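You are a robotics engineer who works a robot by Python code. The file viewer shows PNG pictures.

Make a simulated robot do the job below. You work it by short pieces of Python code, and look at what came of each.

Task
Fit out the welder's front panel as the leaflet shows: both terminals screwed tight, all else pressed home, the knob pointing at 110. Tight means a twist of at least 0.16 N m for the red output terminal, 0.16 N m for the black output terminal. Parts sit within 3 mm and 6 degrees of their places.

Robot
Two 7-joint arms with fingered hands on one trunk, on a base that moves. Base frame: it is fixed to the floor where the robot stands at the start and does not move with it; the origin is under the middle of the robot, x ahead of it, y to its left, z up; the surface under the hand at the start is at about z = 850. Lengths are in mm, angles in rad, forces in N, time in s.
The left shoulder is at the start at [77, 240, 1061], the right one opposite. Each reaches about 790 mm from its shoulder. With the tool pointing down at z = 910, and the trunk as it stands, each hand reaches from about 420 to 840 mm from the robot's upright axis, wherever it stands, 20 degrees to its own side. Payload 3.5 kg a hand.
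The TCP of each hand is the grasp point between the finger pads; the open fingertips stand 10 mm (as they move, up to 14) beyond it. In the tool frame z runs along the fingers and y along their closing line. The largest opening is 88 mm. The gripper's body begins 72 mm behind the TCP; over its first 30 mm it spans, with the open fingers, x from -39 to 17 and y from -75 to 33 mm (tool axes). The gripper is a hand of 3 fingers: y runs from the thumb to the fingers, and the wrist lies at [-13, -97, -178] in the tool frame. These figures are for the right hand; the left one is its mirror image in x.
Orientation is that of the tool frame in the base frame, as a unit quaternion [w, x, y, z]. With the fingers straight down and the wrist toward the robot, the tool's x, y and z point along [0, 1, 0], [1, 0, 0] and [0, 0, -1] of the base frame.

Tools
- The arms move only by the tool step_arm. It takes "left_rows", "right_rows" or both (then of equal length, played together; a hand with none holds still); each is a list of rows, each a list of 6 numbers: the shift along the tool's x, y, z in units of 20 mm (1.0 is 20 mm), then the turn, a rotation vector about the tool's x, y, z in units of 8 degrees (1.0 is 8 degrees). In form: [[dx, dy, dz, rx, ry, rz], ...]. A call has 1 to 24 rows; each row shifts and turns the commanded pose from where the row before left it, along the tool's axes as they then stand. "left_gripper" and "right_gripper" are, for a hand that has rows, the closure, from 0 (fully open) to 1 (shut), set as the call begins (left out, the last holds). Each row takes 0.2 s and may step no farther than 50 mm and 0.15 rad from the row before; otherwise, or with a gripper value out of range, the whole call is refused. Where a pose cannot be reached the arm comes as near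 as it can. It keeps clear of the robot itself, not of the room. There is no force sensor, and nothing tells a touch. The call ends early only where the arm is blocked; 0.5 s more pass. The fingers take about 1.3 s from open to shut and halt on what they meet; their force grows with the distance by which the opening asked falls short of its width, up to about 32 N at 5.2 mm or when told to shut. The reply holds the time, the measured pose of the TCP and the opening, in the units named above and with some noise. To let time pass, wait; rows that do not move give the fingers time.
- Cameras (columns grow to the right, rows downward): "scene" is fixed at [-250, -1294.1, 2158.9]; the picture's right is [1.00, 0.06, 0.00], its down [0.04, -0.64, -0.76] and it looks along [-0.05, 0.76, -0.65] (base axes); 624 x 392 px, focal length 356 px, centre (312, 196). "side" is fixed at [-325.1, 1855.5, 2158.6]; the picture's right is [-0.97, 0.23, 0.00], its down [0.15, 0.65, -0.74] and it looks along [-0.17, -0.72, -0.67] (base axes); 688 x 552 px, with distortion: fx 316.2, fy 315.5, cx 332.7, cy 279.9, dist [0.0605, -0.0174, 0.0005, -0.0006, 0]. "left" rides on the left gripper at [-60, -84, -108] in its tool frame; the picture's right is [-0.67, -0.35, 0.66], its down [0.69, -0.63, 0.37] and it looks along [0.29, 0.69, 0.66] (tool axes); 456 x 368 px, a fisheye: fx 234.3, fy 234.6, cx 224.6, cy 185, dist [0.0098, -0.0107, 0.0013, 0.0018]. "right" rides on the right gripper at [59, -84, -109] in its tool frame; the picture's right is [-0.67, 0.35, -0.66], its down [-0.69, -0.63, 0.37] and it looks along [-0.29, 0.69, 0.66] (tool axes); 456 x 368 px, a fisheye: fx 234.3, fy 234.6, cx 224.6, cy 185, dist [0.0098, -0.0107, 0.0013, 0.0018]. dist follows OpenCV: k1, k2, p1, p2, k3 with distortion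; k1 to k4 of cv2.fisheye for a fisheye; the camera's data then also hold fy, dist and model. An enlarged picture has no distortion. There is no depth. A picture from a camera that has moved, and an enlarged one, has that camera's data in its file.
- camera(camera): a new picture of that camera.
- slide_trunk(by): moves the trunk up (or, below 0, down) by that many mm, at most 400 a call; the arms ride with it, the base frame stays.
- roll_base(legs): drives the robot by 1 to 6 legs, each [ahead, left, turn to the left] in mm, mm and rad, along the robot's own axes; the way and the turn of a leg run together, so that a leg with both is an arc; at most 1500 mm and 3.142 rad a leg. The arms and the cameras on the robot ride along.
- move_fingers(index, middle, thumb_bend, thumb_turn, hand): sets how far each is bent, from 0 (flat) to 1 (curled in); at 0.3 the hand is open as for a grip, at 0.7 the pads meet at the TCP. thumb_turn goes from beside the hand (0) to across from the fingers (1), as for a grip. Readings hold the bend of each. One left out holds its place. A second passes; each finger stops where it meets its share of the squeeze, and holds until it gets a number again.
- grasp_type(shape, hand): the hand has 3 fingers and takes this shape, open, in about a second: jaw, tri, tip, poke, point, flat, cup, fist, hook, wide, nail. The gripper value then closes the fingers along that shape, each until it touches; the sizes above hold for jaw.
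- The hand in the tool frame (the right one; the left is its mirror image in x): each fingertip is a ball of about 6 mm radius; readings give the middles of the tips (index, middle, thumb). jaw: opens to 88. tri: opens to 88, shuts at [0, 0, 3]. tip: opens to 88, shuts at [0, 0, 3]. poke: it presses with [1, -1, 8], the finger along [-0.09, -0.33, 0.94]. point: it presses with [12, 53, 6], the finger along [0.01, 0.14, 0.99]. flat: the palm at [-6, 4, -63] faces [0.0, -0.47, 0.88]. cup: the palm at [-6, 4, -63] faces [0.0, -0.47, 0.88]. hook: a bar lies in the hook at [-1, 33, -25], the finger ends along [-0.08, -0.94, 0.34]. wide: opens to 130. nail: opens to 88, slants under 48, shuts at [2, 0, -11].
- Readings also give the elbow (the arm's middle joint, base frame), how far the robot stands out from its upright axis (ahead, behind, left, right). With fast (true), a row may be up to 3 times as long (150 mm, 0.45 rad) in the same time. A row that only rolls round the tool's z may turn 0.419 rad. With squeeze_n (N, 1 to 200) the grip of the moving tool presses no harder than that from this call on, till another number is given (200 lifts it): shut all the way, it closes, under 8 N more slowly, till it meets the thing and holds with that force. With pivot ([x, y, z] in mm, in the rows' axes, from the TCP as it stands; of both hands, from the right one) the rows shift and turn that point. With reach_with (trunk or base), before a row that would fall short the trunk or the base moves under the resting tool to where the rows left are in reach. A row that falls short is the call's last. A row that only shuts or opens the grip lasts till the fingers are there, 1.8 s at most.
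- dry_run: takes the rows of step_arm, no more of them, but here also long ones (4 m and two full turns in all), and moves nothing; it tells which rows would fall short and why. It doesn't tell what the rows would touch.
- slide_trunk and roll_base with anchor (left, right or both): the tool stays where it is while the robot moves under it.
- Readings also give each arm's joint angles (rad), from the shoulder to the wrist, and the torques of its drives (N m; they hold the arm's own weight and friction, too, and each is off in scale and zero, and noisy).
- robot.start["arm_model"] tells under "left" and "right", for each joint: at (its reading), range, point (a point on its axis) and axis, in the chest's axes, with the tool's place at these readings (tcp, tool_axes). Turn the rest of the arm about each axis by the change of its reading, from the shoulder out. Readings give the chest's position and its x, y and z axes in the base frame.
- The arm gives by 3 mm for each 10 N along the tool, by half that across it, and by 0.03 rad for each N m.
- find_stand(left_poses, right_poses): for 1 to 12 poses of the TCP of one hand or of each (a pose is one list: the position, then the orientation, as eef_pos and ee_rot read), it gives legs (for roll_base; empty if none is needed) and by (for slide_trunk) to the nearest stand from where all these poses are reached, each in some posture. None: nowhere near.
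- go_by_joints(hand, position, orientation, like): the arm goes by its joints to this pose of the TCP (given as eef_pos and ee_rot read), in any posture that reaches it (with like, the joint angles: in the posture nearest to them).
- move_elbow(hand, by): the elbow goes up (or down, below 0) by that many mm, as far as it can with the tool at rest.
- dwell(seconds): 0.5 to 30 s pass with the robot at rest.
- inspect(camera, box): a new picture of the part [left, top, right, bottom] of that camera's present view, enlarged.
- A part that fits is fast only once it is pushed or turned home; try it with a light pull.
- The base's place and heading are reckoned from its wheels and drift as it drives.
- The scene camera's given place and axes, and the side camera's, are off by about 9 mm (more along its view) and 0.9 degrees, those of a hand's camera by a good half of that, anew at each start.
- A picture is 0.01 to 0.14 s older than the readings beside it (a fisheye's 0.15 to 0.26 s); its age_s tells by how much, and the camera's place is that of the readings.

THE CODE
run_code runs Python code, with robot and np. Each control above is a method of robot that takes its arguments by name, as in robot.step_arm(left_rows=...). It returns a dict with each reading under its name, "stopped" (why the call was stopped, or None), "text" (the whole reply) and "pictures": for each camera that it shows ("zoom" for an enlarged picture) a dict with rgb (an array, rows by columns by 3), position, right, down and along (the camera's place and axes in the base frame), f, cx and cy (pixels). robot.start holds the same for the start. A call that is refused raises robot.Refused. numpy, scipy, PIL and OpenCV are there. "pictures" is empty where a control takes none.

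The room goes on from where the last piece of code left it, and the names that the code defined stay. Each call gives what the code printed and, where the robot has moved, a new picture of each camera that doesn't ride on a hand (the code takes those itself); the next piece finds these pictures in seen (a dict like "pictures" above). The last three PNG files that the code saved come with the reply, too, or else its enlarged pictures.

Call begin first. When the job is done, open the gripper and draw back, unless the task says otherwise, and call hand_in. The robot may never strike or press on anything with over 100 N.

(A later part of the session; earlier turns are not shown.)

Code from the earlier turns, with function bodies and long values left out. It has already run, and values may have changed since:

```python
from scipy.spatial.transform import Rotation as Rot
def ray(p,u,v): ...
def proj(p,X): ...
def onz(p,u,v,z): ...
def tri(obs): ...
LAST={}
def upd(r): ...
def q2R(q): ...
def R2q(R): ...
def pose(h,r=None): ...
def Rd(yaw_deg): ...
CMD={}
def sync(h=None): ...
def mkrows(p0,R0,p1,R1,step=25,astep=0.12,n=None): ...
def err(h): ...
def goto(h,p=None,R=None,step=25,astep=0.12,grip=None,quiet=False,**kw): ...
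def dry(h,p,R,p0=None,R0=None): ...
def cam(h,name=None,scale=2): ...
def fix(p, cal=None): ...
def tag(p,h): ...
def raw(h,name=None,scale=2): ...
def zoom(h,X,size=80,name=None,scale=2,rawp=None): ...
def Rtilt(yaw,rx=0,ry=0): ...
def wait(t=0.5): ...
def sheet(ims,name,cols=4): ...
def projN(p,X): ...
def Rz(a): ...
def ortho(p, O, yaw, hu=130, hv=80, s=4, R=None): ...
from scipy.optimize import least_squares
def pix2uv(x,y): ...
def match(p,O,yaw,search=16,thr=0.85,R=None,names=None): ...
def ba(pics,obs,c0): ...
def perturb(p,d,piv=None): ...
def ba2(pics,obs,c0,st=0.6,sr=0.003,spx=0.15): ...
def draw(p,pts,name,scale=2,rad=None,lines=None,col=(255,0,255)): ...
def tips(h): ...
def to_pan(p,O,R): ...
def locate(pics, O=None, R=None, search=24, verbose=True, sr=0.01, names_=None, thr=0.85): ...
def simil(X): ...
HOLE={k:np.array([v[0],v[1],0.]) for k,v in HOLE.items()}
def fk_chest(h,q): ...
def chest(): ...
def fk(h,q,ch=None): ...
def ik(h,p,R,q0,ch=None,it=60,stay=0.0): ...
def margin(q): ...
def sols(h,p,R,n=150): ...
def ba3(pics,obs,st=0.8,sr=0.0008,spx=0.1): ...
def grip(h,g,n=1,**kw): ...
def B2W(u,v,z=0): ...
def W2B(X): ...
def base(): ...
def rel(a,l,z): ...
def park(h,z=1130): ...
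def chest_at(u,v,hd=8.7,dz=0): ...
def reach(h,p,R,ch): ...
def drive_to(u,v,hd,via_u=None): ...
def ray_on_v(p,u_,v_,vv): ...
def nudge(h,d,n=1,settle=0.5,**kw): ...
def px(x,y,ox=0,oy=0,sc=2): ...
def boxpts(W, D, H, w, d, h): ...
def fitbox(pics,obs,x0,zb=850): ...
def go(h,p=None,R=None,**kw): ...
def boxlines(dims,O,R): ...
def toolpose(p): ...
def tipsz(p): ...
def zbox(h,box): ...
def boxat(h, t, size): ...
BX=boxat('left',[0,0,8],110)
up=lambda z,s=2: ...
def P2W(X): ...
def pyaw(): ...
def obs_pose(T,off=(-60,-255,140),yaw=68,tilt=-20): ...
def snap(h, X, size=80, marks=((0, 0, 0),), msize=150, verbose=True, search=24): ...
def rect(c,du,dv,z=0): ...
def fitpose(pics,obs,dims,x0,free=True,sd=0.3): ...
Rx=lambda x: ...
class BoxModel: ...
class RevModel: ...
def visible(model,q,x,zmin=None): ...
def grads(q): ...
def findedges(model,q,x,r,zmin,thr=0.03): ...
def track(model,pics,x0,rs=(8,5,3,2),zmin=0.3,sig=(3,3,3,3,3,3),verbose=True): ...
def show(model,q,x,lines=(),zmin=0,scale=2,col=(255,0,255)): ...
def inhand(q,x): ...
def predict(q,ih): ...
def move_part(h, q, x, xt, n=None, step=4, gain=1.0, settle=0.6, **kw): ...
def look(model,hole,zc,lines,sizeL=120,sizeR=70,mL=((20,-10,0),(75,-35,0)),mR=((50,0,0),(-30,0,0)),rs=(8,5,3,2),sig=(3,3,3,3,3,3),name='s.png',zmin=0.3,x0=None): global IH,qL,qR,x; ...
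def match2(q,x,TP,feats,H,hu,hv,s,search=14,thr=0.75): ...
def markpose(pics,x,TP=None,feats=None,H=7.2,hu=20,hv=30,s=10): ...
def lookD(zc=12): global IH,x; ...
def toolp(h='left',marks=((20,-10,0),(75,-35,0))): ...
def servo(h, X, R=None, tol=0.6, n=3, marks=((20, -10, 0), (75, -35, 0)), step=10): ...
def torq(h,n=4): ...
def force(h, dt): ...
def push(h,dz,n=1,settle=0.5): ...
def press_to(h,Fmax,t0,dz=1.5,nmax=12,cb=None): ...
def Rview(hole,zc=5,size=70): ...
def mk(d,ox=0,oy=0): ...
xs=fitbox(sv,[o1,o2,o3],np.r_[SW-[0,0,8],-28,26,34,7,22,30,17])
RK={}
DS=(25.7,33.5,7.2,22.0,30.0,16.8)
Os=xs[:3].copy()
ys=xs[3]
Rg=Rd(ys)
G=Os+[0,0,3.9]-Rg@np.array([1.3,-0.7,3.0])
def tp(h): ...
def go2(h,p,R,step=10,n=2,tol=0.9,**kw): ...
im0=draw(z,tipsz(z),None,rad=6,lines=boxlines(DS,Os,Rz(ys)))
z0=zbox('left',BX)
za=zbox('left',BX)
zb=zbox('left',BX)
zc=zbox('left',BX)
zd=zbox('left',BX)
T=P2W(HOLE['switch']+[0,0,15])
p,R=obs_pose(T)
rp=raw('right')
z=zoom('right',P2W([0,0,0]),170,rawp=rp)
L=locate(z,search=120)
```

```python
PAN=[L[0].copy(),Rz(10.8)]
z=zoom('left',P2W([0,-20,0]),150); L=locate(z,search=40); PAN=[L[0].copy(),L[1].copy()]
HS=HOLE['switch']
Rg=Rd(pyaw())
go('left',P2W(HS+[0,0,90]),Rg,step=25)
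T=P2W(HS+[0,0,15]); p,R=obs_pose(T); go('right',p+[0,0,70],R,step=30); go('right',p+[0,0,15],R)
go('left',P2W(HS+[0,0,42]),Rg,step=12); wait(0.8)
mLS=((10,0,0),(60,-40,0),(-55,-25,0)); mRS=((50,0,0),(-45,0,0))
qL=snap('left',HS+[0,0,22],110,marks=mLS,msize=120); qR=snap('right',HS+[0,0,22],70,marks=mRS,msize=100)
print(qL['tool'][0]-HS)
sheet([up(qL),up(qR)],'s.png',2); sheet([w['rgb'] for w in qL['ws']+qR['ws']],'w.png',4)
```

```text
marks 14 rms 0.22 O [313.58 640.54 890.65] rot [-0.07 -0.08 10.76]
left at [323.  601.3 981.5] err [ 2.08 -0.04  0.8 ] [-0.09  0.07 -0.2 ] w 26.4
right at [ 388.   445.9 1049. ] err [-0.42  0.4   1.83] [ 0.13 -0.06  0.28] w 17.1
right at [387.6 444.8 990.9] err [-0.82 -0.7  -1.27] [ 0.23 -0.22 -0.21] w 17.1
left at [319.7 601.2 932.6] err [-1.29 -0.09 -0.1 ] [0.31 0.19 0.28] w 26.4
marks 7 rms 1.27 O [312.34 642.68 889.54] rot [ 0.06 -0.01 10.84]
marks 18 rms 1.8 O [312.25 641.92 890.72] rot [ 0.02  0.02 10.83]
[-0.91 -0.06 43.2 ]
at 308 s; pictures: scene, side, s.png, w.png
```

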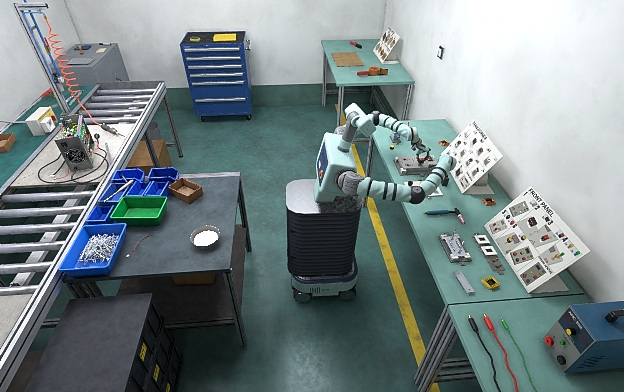

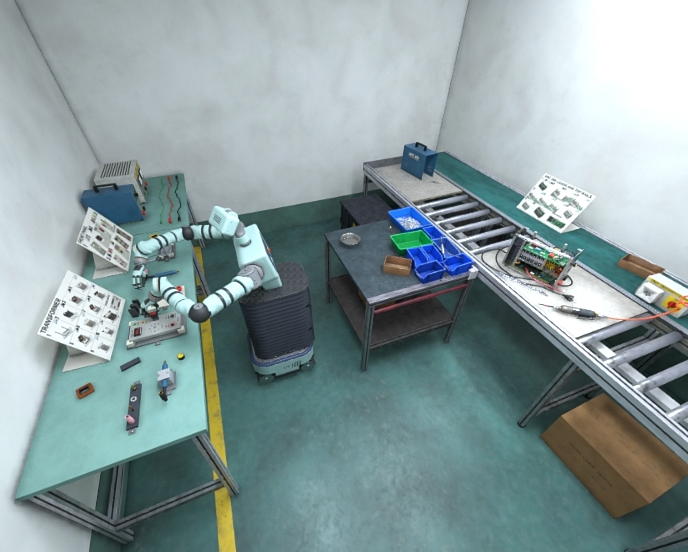

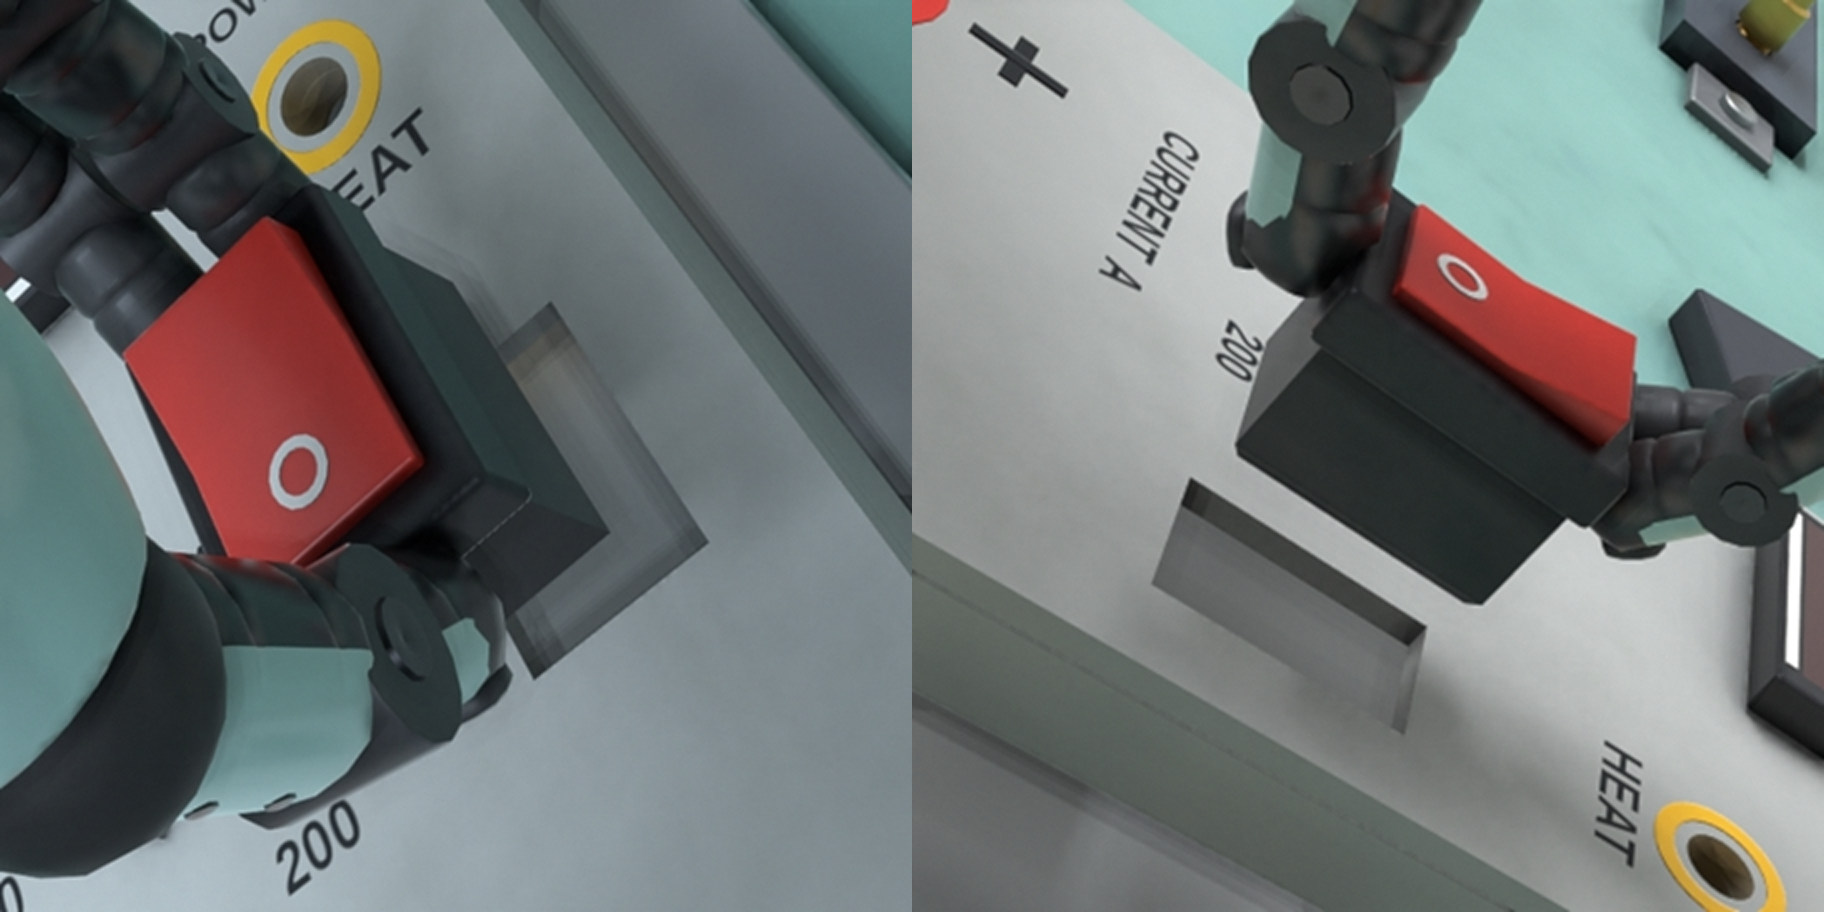

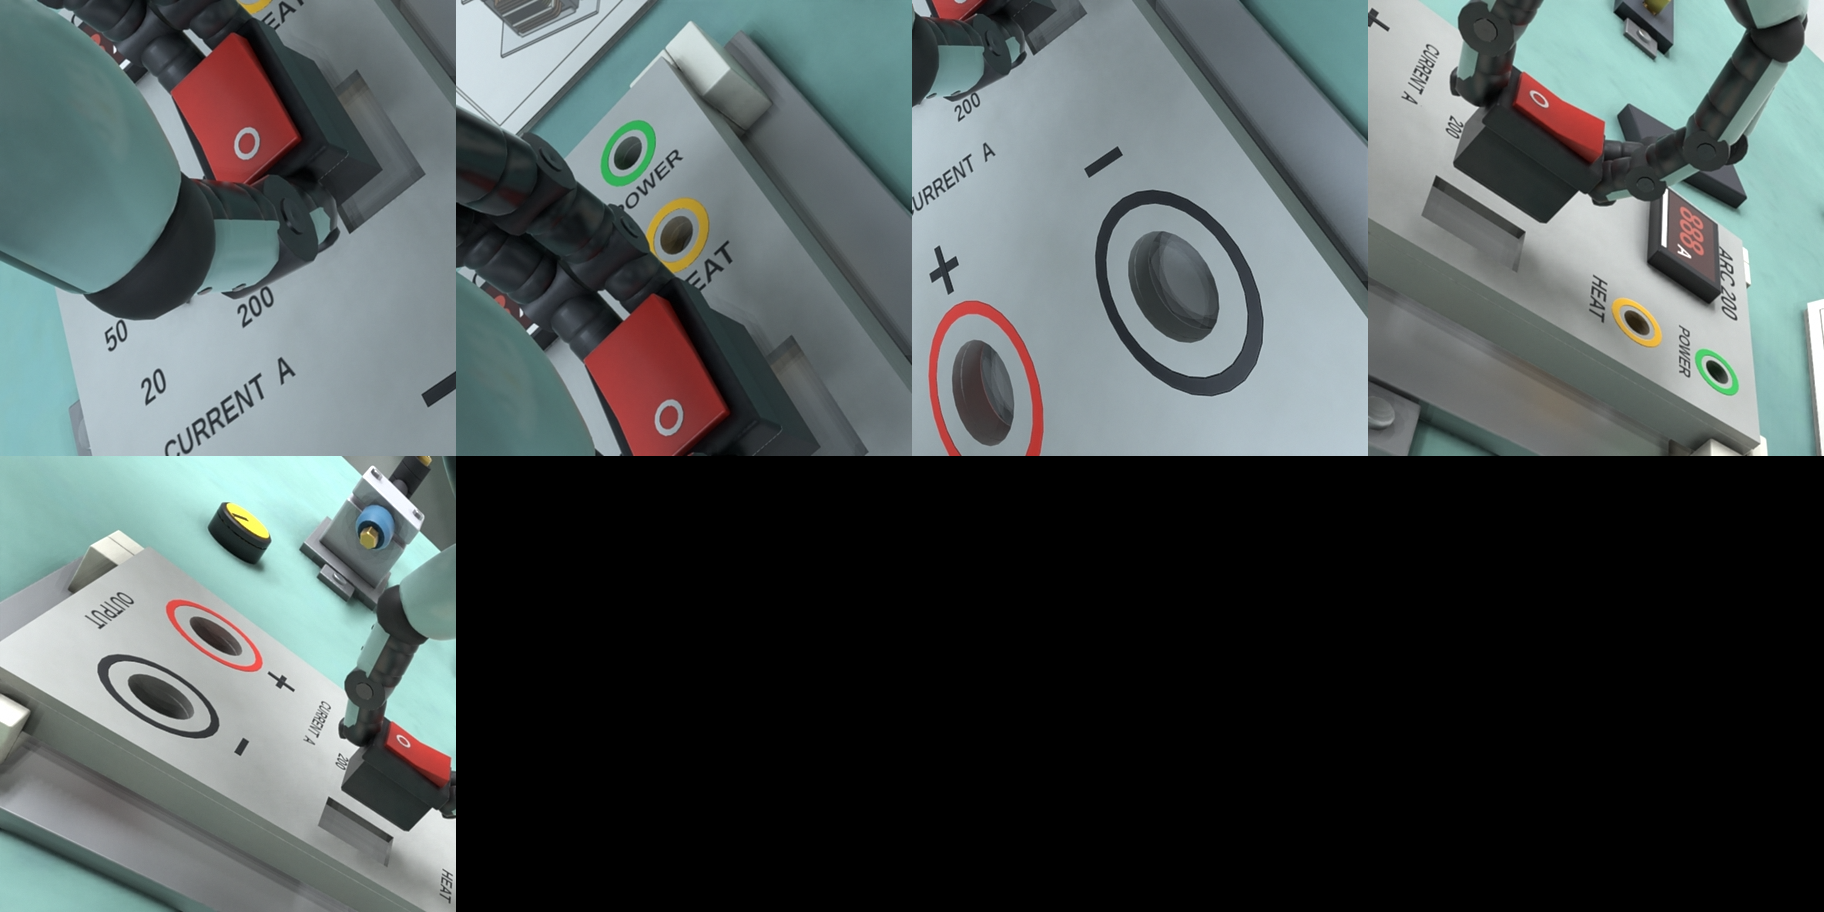

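```python
for q,pts in ((qL,[px(708,542),px(552,302),px(534,680)]),(qR,[px(1191,479,912),px(1152,583,912),px(1403,736,912),px(1427,628,912)])):
    print([onz(q,*u,0)[:2]-HS[:2] for u in pts])
MSp={k:np.array(v) for k,v in boxpts(*DS).items()}; MSp.update({'r'+k:v for k,v in RK.items()})
oL=mk(dict(Bnr=(609,531),Bfr=(449,281),bnr=(531,495),bfr=(356,207),rfl=(124,355),rfr=(270,217),rnr=(421,462),rO=(298,471)))
oR=mk(dict(Bnr=(1234,450),Bfr=(1478,606),bnr=(1312,338),bfr=(1589,528),fr=(1630,480),rnr=(1396,287),rnl=(1423,205),rfl=(1636,338),rfr=(1628,413),rO=(1463,277)),912)
def fitpts(pics,obs,M,x0):
    def res(x):
        return np.concatenate([(projN(p,np.array([M[k] for k in o])@Rx(x).T+x[:3]+x[6+3*i:9+3*i])-np.array(list(o.values()))).ravel()/0.8 for i,(p,o) in enumerate(zip(pics,obs))]+[x[6:]/0.2])
    s=least_squares(res,np.r_[x0,np.zeros(3*len(pics))],loss='soft_l1'); print('rms',np.sqrt(np.mean(s.fun**2)),s.x[6:]); return s.x[:6]
x=fitpts([qL,qR],[oL,oR],MSp,np.r_[HS+[0,0,36],0,0,0]); print(x[:3]-HS,x[3:])
class SwModel(BoxModel):
    def edges(s,c):
        P,T=BoxModel.edges(s,c); P=[P];T=[T]
        segs=[((12.85,9.46,12.45),(12.85,-9.46,12.45))]
        for y in (9.46,-9.46): segs+=[((12.85,y,12.45),(0,y,9.45))]
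        segs+=[((0,9.46,9.4),(-12.8,9.46,9.2))]
        for a,b in segs:
            a=np.array(a);b=np.array(b); n=int(np.linalg.norm(b-a)/0.6); t=np.linspace(0.07,0.93,n)[:,None]; P.append(a+(b-a)*t); T.append(np.tile((b-a)/np.linalg.norm(b-a),(n,1)))
        a=np.linspace(0,2*np.pi,30,endpoint=False)
        for r in (3.0,2.0): P.append(np.c_[-7+r*np.cos(a),r*np.sin(a),9.7+0*a]); T.append(np.c_[-np.sin(a),np.cos(a),0*a])
        return np.vstack(P),np.vstack(T)
MS=SwModel(DS,extra=[(np.array([-12.8,-9.46,7]),np.array([12.8,9.46,9.2])),(np.array([5,-9.46,7]),np.array([12.8,9.46,10.7])),(np.array([9,-9.46,7]),np.array([12.8,9.46,11.6]))])
x2=track(MS,[qL,qR],x,rs=(3,2,2)); print(x2[:3]-HS,x2[3:])
LS=[rect(HS,30.6,22.7)]
sheet([show(MS,q,x2,LS) for q in (qL,qR)],'s.png',2)
```

```text
[array([-15.28, -11.37]), array([ 15.16, -11.5 ]), array([-15.39,  11.29])]
[array([-15.07,  10.81]), array([-15.17, -11.34]), array([ 15.39, -11.85]), array([15.53, 10.77])]
rms 1.6081466842469732 [ 0.07 -0.09 -0.19 -0.07  0.09  0.19]
[-2.39  1.01 36.29] [0.33 0.29 0.89]
pts [371, 353] med px 0.45
[-2.58  0.54 36.62] [1.05 1.09 1.09]
at 308 s; pictures: s.png
```

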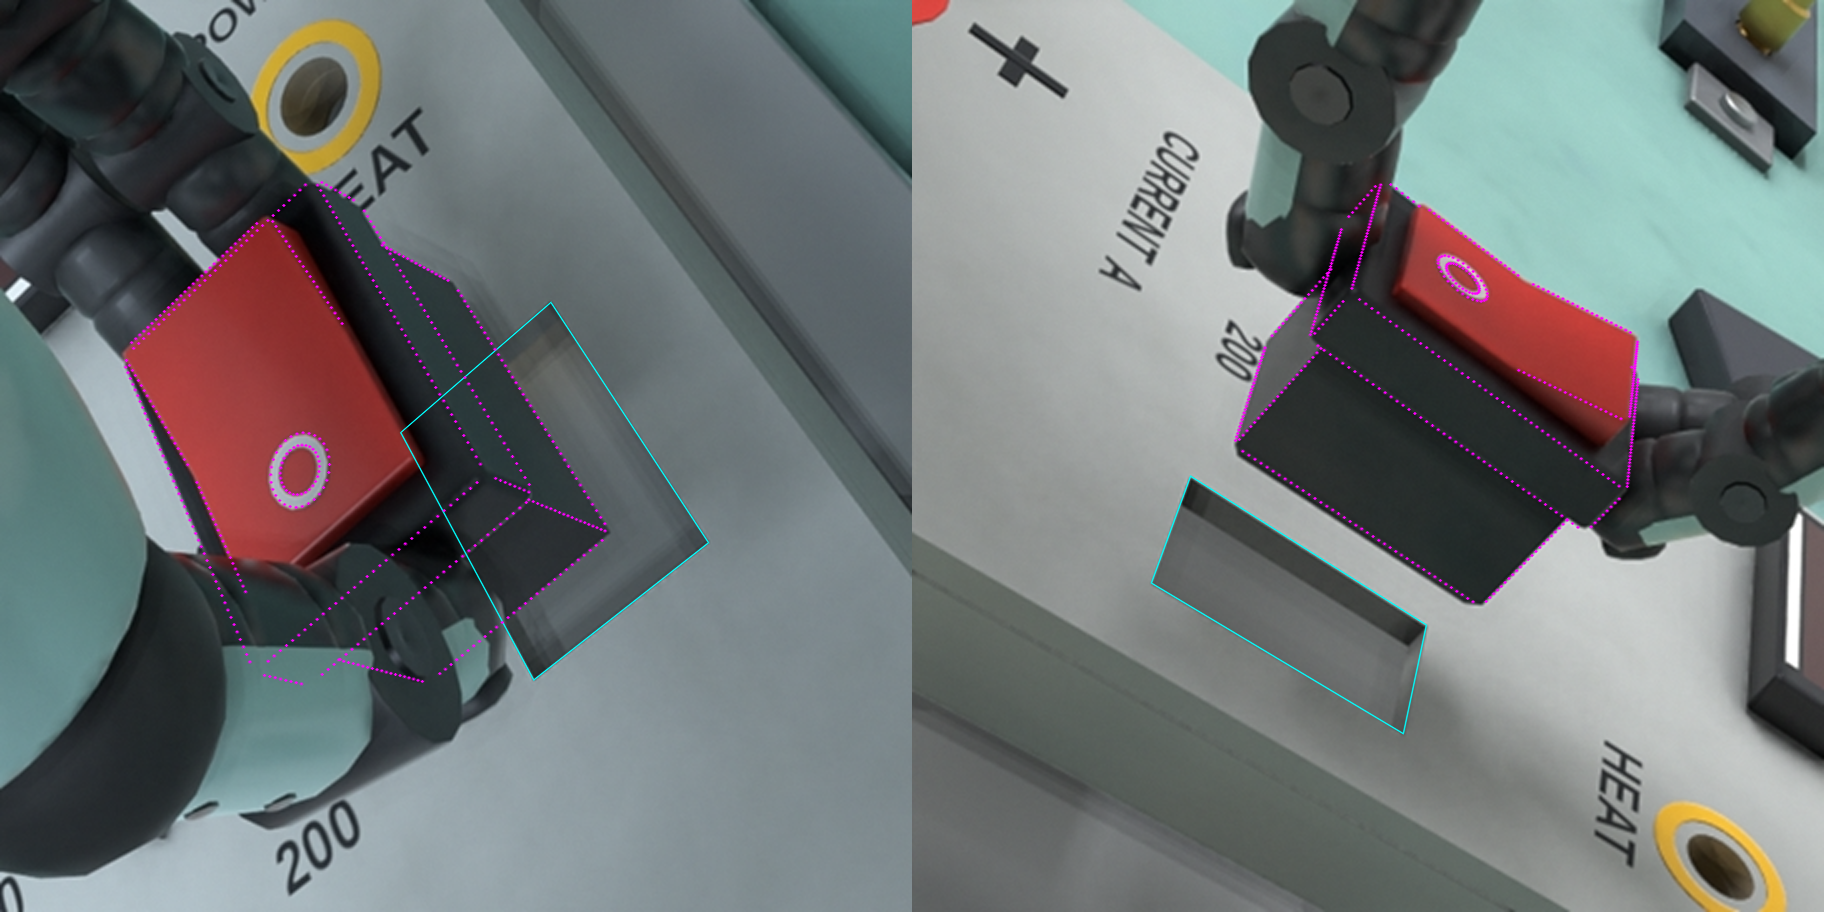

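```python
x=0.5*(x+x2); IH=inhand(qL,x); print(IH[0])
def lookS(zc=10):
    look(MS,HS,zc,LS,sizeL=110,mL=mLS,mR=mRS,rs=(4,3,2),sig=(3,3,3,.15,.15,.3))
    print('bottom middle',x[:3]+Rx(x)@[0,0,-16.8]-HS,'in hand',IH[0],LAST['left_joint torques'])
move_part('left',qL,x,np.r_[HS+[0,0,16.8+5],0,0,0]); lookS(14)
move_part('left',qL,x,np.r_[HS+[0,0,16.8+2],0,0,0],n=2); lookS(12)
```

```text
[ 0.81 -1.56  6.75]
pts [383, 363] med px 0.39
rigid guess [-0.59 -0.84 22.27] [ 0.05 -0.11 -0.04] | fit [-0.7  -1.08 22.45] [0.5  0.35 0.14] | tool [ 0.88 -1.63 29.05] w 26.4
bottom middle [-0.8  -0.93  5.65] in hand [ 0.57 -1.66  6.58] [12.4, 4.81, 6.51, -0.15, -0.4, 0.05, -0.03]
pts [396, 367] med px 0.44
rigid guess [ 0.19  0.04 18.11] [-0.43  0.07  0.17] | fit [ 0.21  0.07 18.1 ] [-0.41  0.13  0.18] | tool [ 1.73 -0.4  24.73] w 26.4
bottom middle [ 0.17 -0.06  1.3 ] in hand [ 0.6  -1.64  6.59] [12.23, 4.41, 6.56, -0.09, -0.39, 0.06, -0.05]
at 311 s; pictures: scene, side, s.png
```

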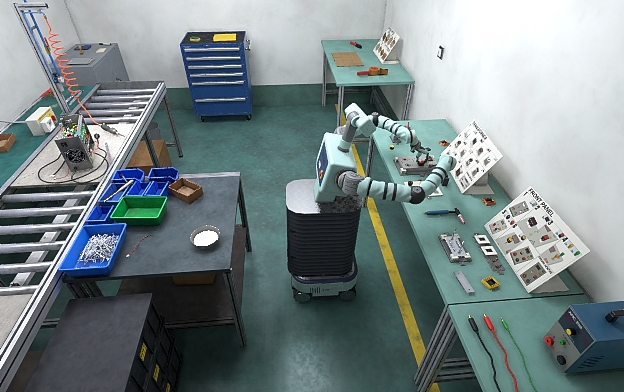

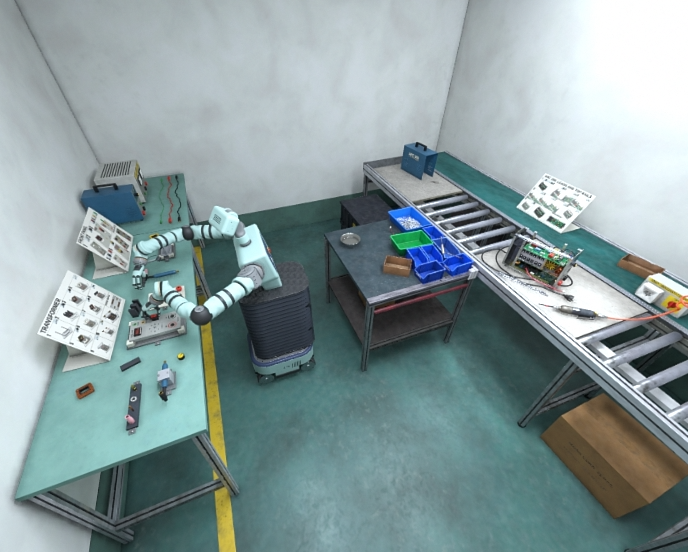

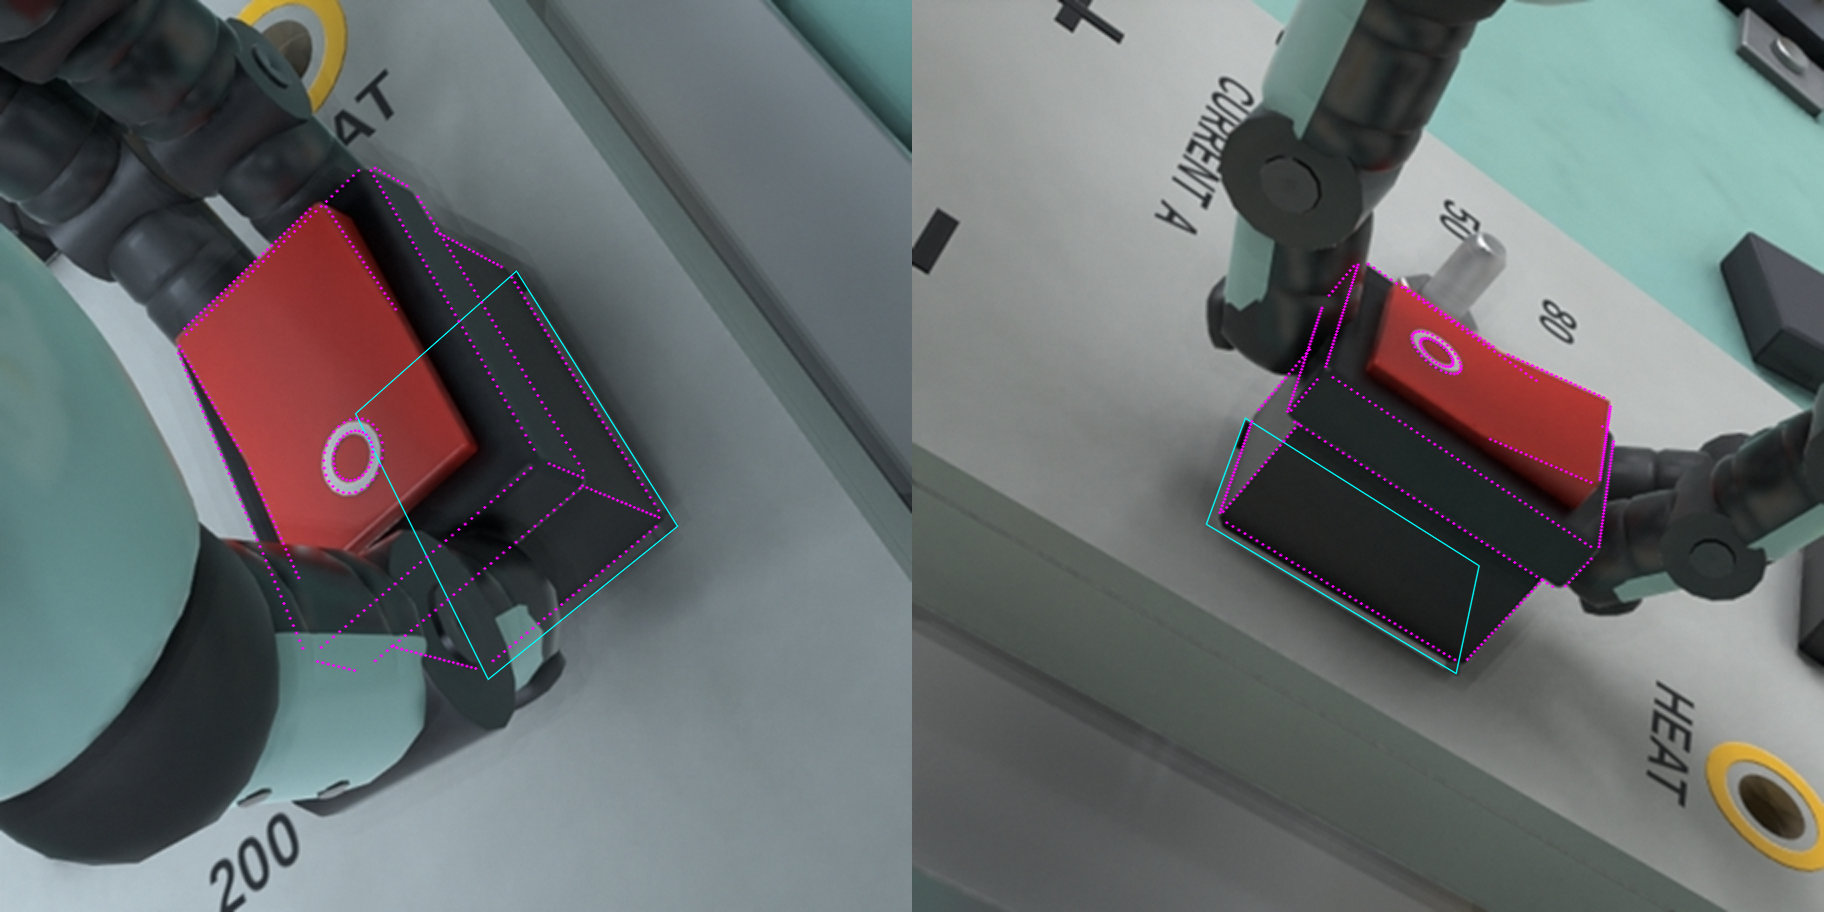

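```python
t0=torq('left',2)
move_part('left',qL,x,np.r_[HS+[0.05,0,14],0,0,0],n=4); print('F',force('left',torq('left',1)-t0)); lookS(10)
```

```text
F [ 0.33  0.1  -0.03]
pts [321, 336] med px 0.52
rigid guess [ 0.74 -0.09 13.82] [ 0.2   0.34 -0.33] | fit [ 0.57 -0.15 14.04] [ 0.21  0.39 -0.07] | tool [ 2.29 -0.63 20.44] w 26.4
bottom middle [ 0.45 -0.09 -2.76] in hand [ 0.52 -1.82  6.37] [12.18, 4.78, 6.54, -0.01, -0.46, 0.05, -0.06]
at 314 s; pictures: scene, side, s.png
```

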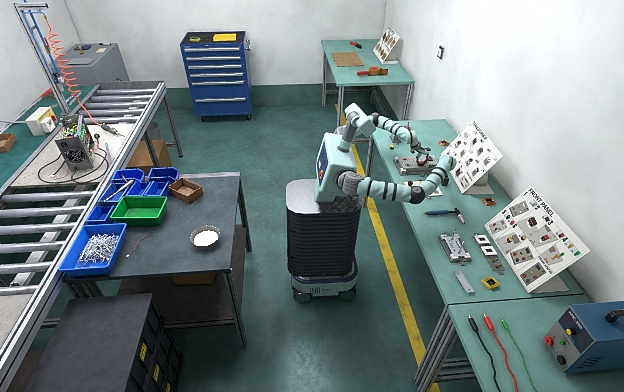

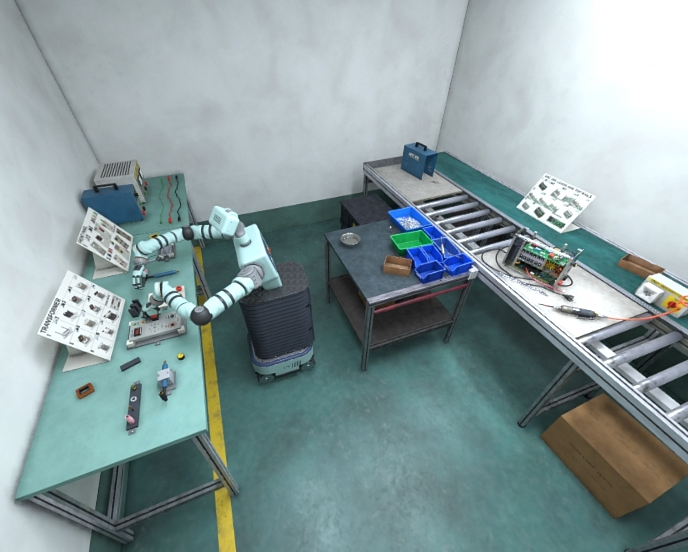

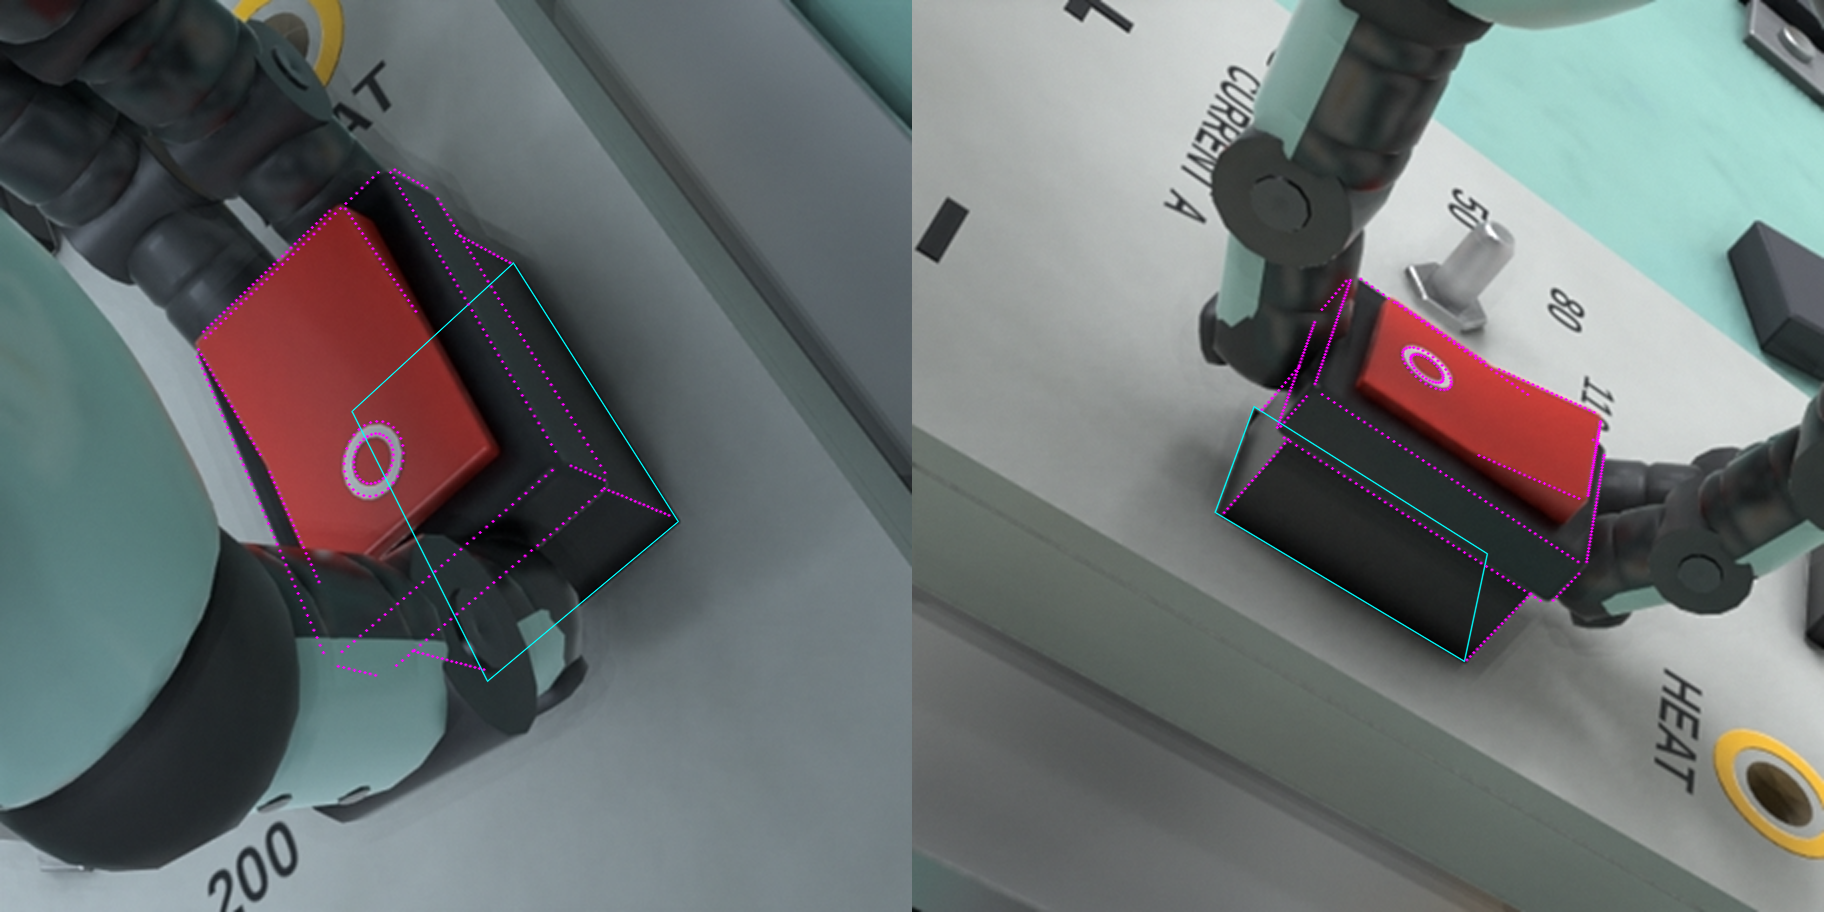

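```python
move_part('left',qL,x,np.r_[HS+[0.1,0,9],0,0,0],n=4); print('F',force('left',torq('left',1)-t0)); lookS(8)
move_part('left',qL,x,np.r_[HS+[0.1,0,4.2],0,0,0],n=4); print('F',force('left',torq('left',1)-t0)); lookS(6)
grip('left',0.44); wait(0.6); print(LAST['left_width'])
push('left',-35,n=4); sync()
look(MS,HS,5,LS,sizeL=110,mL=mLS,mR=mRS,rs=(8,4,3,2),sig=(3,3,3,1,1,1),x0=np.r_[HS,0,0,0])
```

```text
F [-0.   -0.39 -0.01]
pts [321, 312] med px 0.5
rigid guess [0.27 0.11 9.76] [ 0.26 -0.23 -0.08] | fit [-0.06  0.11  9.77] [ 0.2  -1.05 -2.24] | tool [ 1.93 -0.38 16.17] w 25.4
bottom middle [ 0.25  0.16 -7.03] in hand [ 0.52 -2.14  6.35] [12.19, 4.58, 6.56, 0.2, -0.36, 0.13, -0.03]
F [-0.66  0.81 -2.37]
pts [311, 296] med px 0.54
rigid guess [0.09 0.73 4.5 ] [-0.05 -0.65  0.01] | fit [0.35 0.41 4.16] [-0.29 -0.7   0.77] | tool [ 2.13  0.35 10.89] w 25.5
bottom middle [  0.56   0.33 -12.64] in hand [ 0.21 -1.89  6.7 ] [10.73, 4.88, 5.44, -0.09, -0.19, -0.14, -0.06]
49.7
pts [377, 394] med px 0.29
rigid guess [0. 0. 0.] [0. 0. 0.] | fit [ 0.4  -0.09  0.31] [-0.37  0.32 -0.08] | tool [ 0.27 -1.2  44.88] w 49.7
at 322 s; pictures: scene, side, s.png
```

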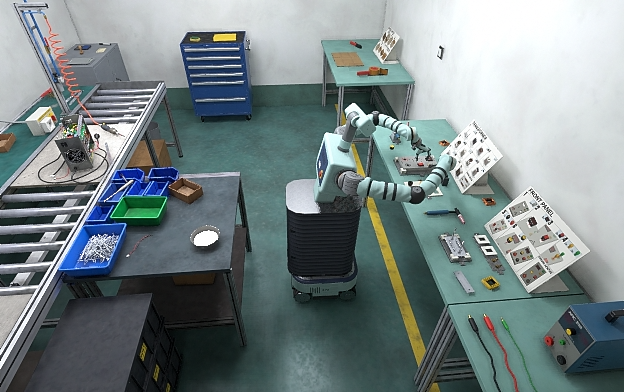

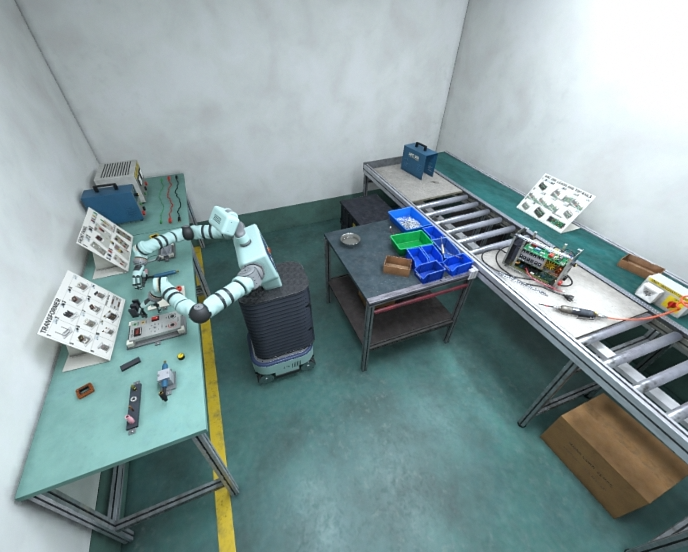

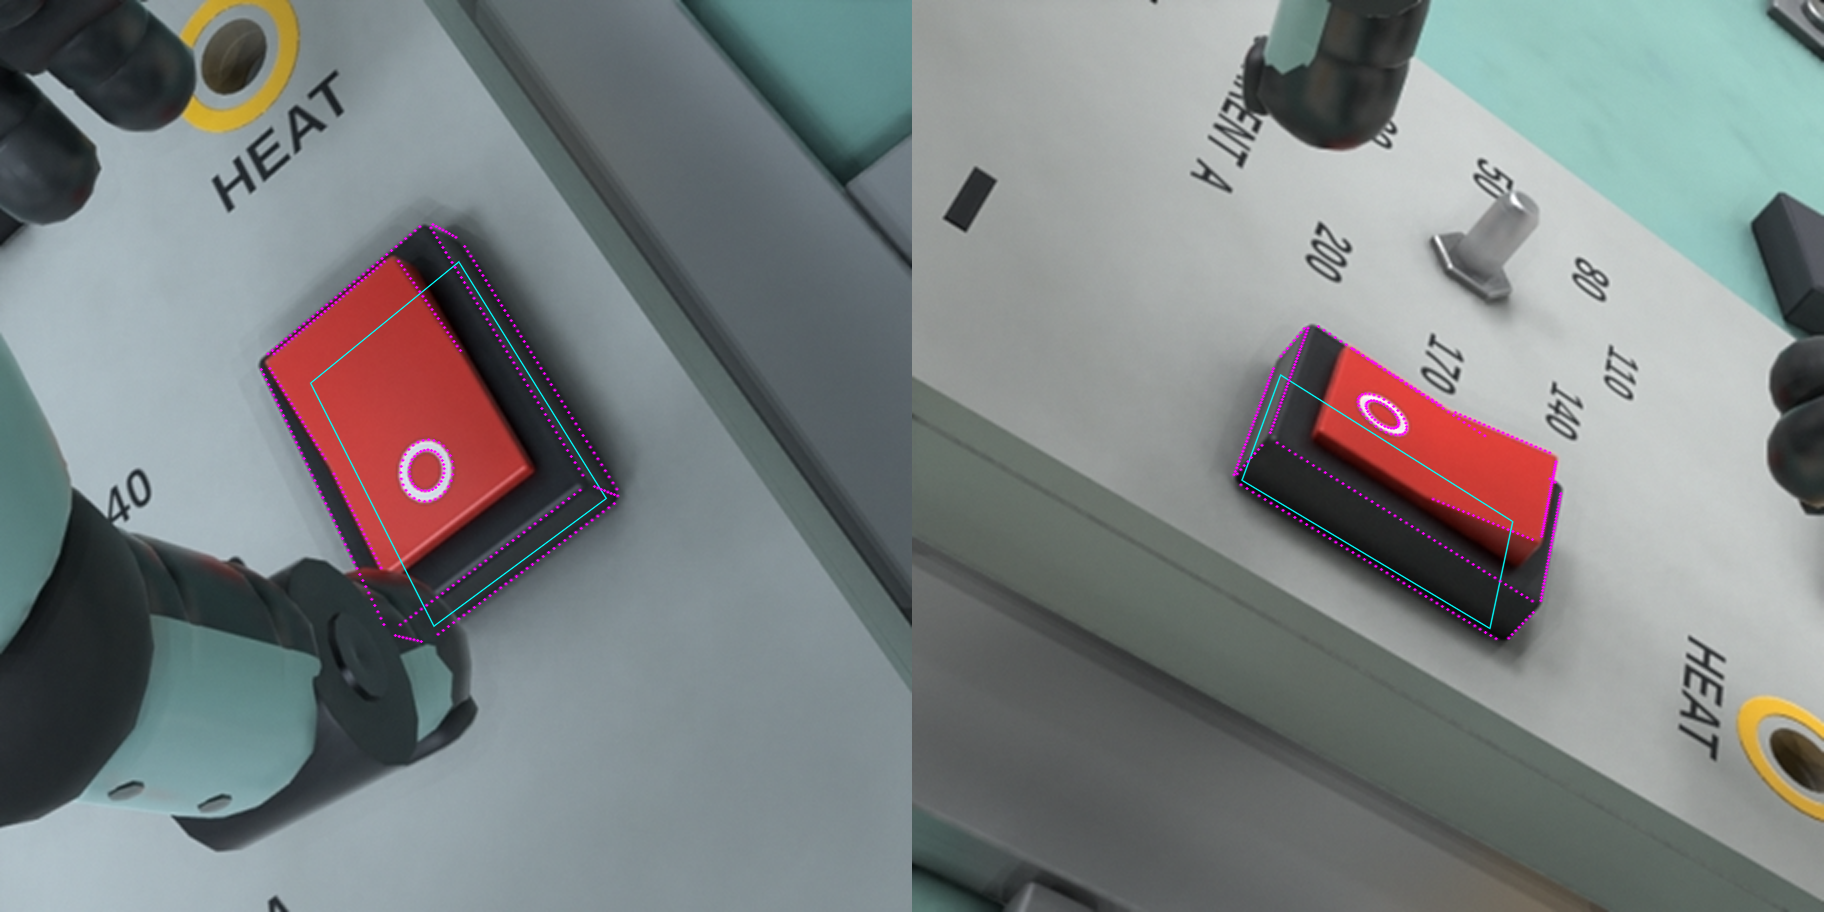

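```python
upd(robot.grasp_type(shape='poke',hand='left')); wait(0.6)
q=servo('left',HS+[-4.5,2,21],marks=mLS)
t0=torq('left',2)
tot=press_to('left',26,t0,dz=2,nmax=11)
qa=Rview(HS,12); push('left',-tot-20,n=6); sync()
look(MS,HS,5,LS,sizeL=110,mL=mLS,mR=mRS,rs=(8,4,3,2),sig=(3,3,3,1,1,1),x0=np.r_[HS,0,0,0],name=None)
sheet([up(qa,1.4),up(qR,1.4),up(qL,1.4)],'s.png',3)
```

```text
servo left over [ 0.34  0.27 -0.54] 0.36
2 F [ 0.57  0.55 -2.84] [0.71, 0.93, 1.0, 1.0] [-2.5, -0.9, 3.1] [315.7 603.1 909.9] 
4 F [-0.65  1.51 -6.35] [0.71, 0.93, 1.0, 1.0] [-1.9, -0.6, 2.1] [315.8 602.7 909.8] 
6 F [ -1.55   0.12 -10.54] [0.71, 0.93, 1.0, 1.0] [-1.9, -0.6, 2.1] [316.  602.7 909.9] 
8 F [ -3.44  -0.62 -14.92] [0.72, 0.93, 1.0, 1.0] [-2.3, 1.2, 3.0] [315.7 602.7 909.4] 
10 F [-4.24 -1.59 -9.71] [0.75, 0.93, 1.0, 1.0] [-3.3, -8.2, -1.1] [314.4 602.3 905.1] 
12 F [ 0.32  1.3  -7.15] [0.76, 0.93, 1.0, 1.0] [-4.1, -10.0, -3.4] [313.5 602.3 902.9] 
14 F [  0.72  -0.31 -10.65] [0.76, 0.93, 1.0, 1.0] [-4.1, -10.0, -3.4] [313.8 601.5 901.5] 
16 F [ -0.14  -0.78 -12.93] [0.77, 0.93, 1.0, 1.0] [-4.2, -11.7, -4.4] [314.6 602.2 900.6] 
18 F [ -2.22  -1.   -15.61] [0.77, 0.93, 1.0, 1.0] [-4.2, -11.7, -4.4] [314.8 602.3 900.5] 
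20 F [ -5.35  -0.85 -17.85] [0.77, 0.93, 1.0, 1.0] [-4.2, -11.7, -4.4] [314.9 602.3 900.2] 
22 F [ -3.74   0.23 -20.7 ] [0.77, 0.93, 1.0, 1.0] [-4.4, -12.5, -4.4] [316.1 603.  899.9] 
pts [382, 377] med px 0.46
rigid guess [0. 0. 0.] [0. 0. 0.] | fit [ 0.02 -0.28  0.58] [-0.38  0.41 -0.21] | tool [-5.97  3.64 42.27] w 0.0
at 348 s; pictures: scene, side, s.png
```

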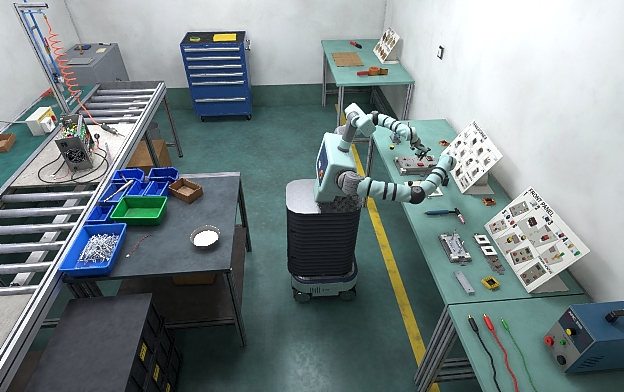

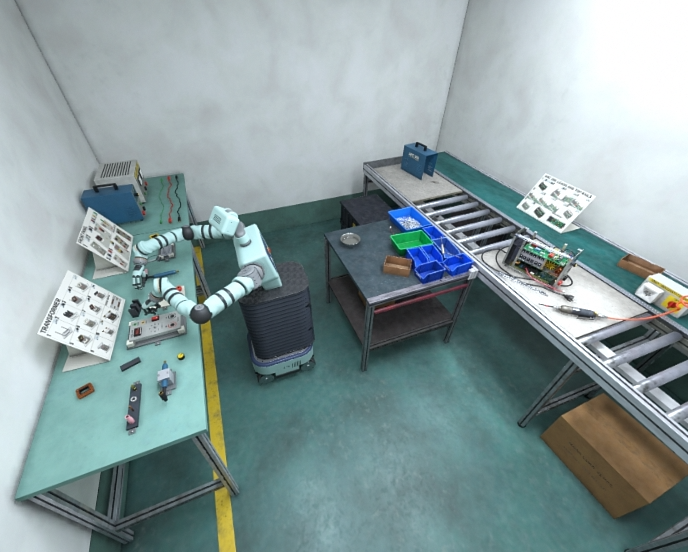

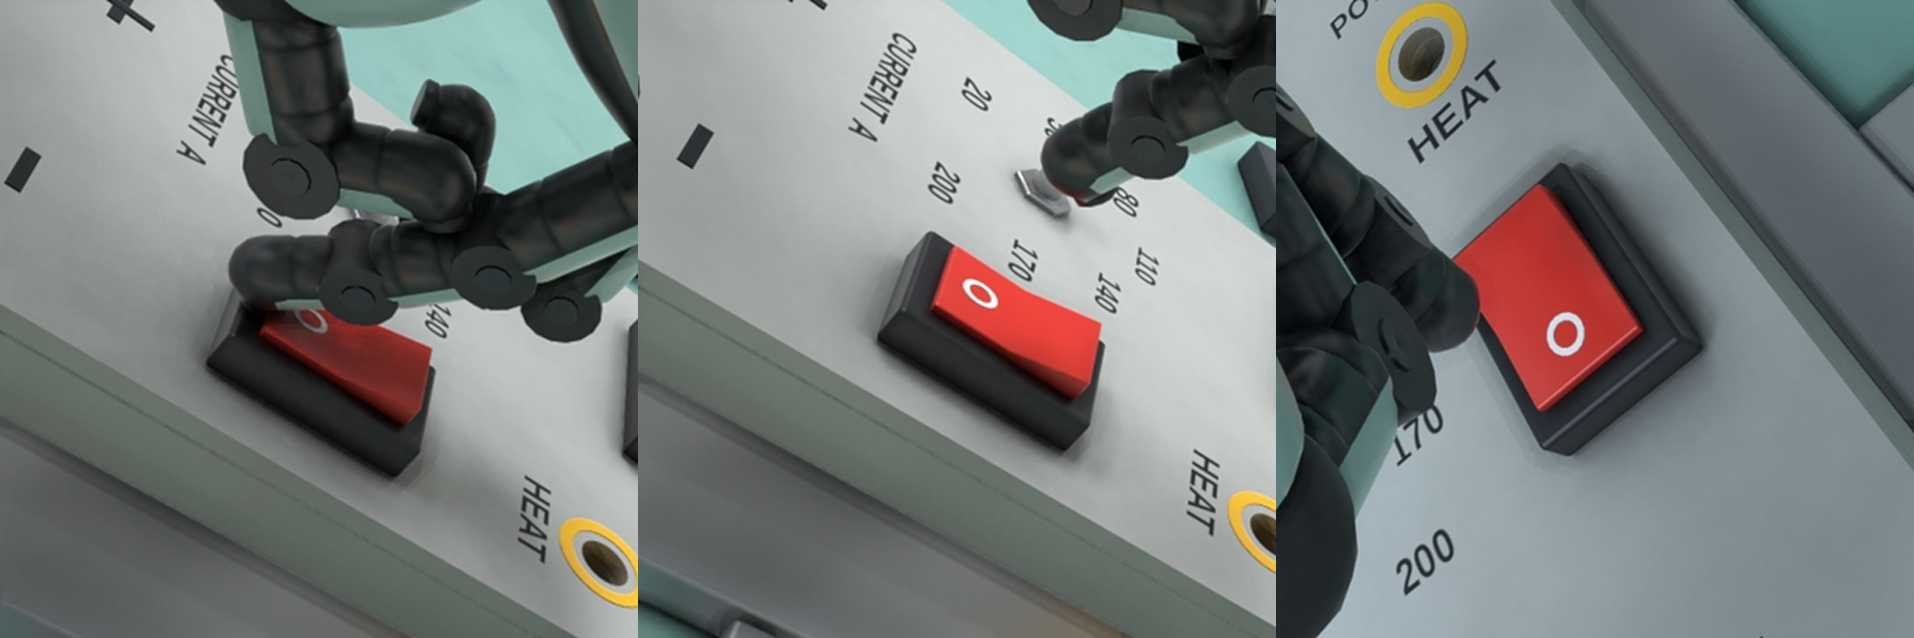

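```python
def pulltest(hole,ztcp,g,marksL,model,x0,zc=5,off=(0.5,-1),sq=2.5,steps=2,sig=(3,3,3,.3,.3,.3)):
    upd(robot.grasp_type(shape='jaw',hand='left')); grip('left',g); wait(0.5)
    servo('left',hole+[off[0],off[1],ztcp+14],marks=marksL,n=2); servo('left',hole+[off[0],off[1],ztcp],step=4,marks=marksL,n=2)
    t0=torq('left',2)
    grip('left',1.0,squeeze_n=sq); wait(1.0); print('w',LAST['left_width'])
    qa=Rview(hole,zc); ims=[up(qa,1.3)]; xa=track(model,[qa],x0,sig=(3,.01,3,.01,.01,.01)); print('before',xa[:3]-hole,qa['L'][0],np.degrees(Rot.from_matrix(qa['L'][1]).as_rotvec()))
    tot=0
    for i in range(steps):
        push('left',-1.3); tot+=1.3; F=force('left',torq('left',2)-t0)
        qb=Rview(hole,zc); ims.append(up(qb,1.3)); xb=track(model,[qb],xa,sig=(.05,.01,3,.01,.01,.01),rs=(14,8,4,2))
        print('lift',tot,'F',F,'part',xb[:3]-hole,'panel',qb['L'][0],np.degrees(Rot.from_matrix(qb['L'][1]).as_rotvec()),'w',LAST['left_width'])
        if F[2]>2.5: break
    push('left',tot*0.8,n=2); grip('left',g); wait(0.5); push('left',-35,n=4); sync()
    sheet(ims[-3:],'s.png',3)
pulltest(HS,10.3,0.46,mLS,MS,np.r_[HS+[0,0,0.4],0,0,0],steps=3)
```

```text
servo left over [-0.34  1.11  0.14] 0.34
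servo left over [-0.61 -0.6   0.16] 0.16
w 31.5
pts [308] med px 0.54
before [ 0.22 -0.    0.41] [314.11 643.44 891.18] [ 0.05 -0.18 10.75]
pts [298] med px 0.6
lift 1.3 F [-0.87 -0.73  2.91] part [ 0.21 -0.    0.43] panel [313.34 643.17 891.19] [ 0.05 -0.19 10.64] w 31.4
at 367 s; pictures: scene, side, s.png
```

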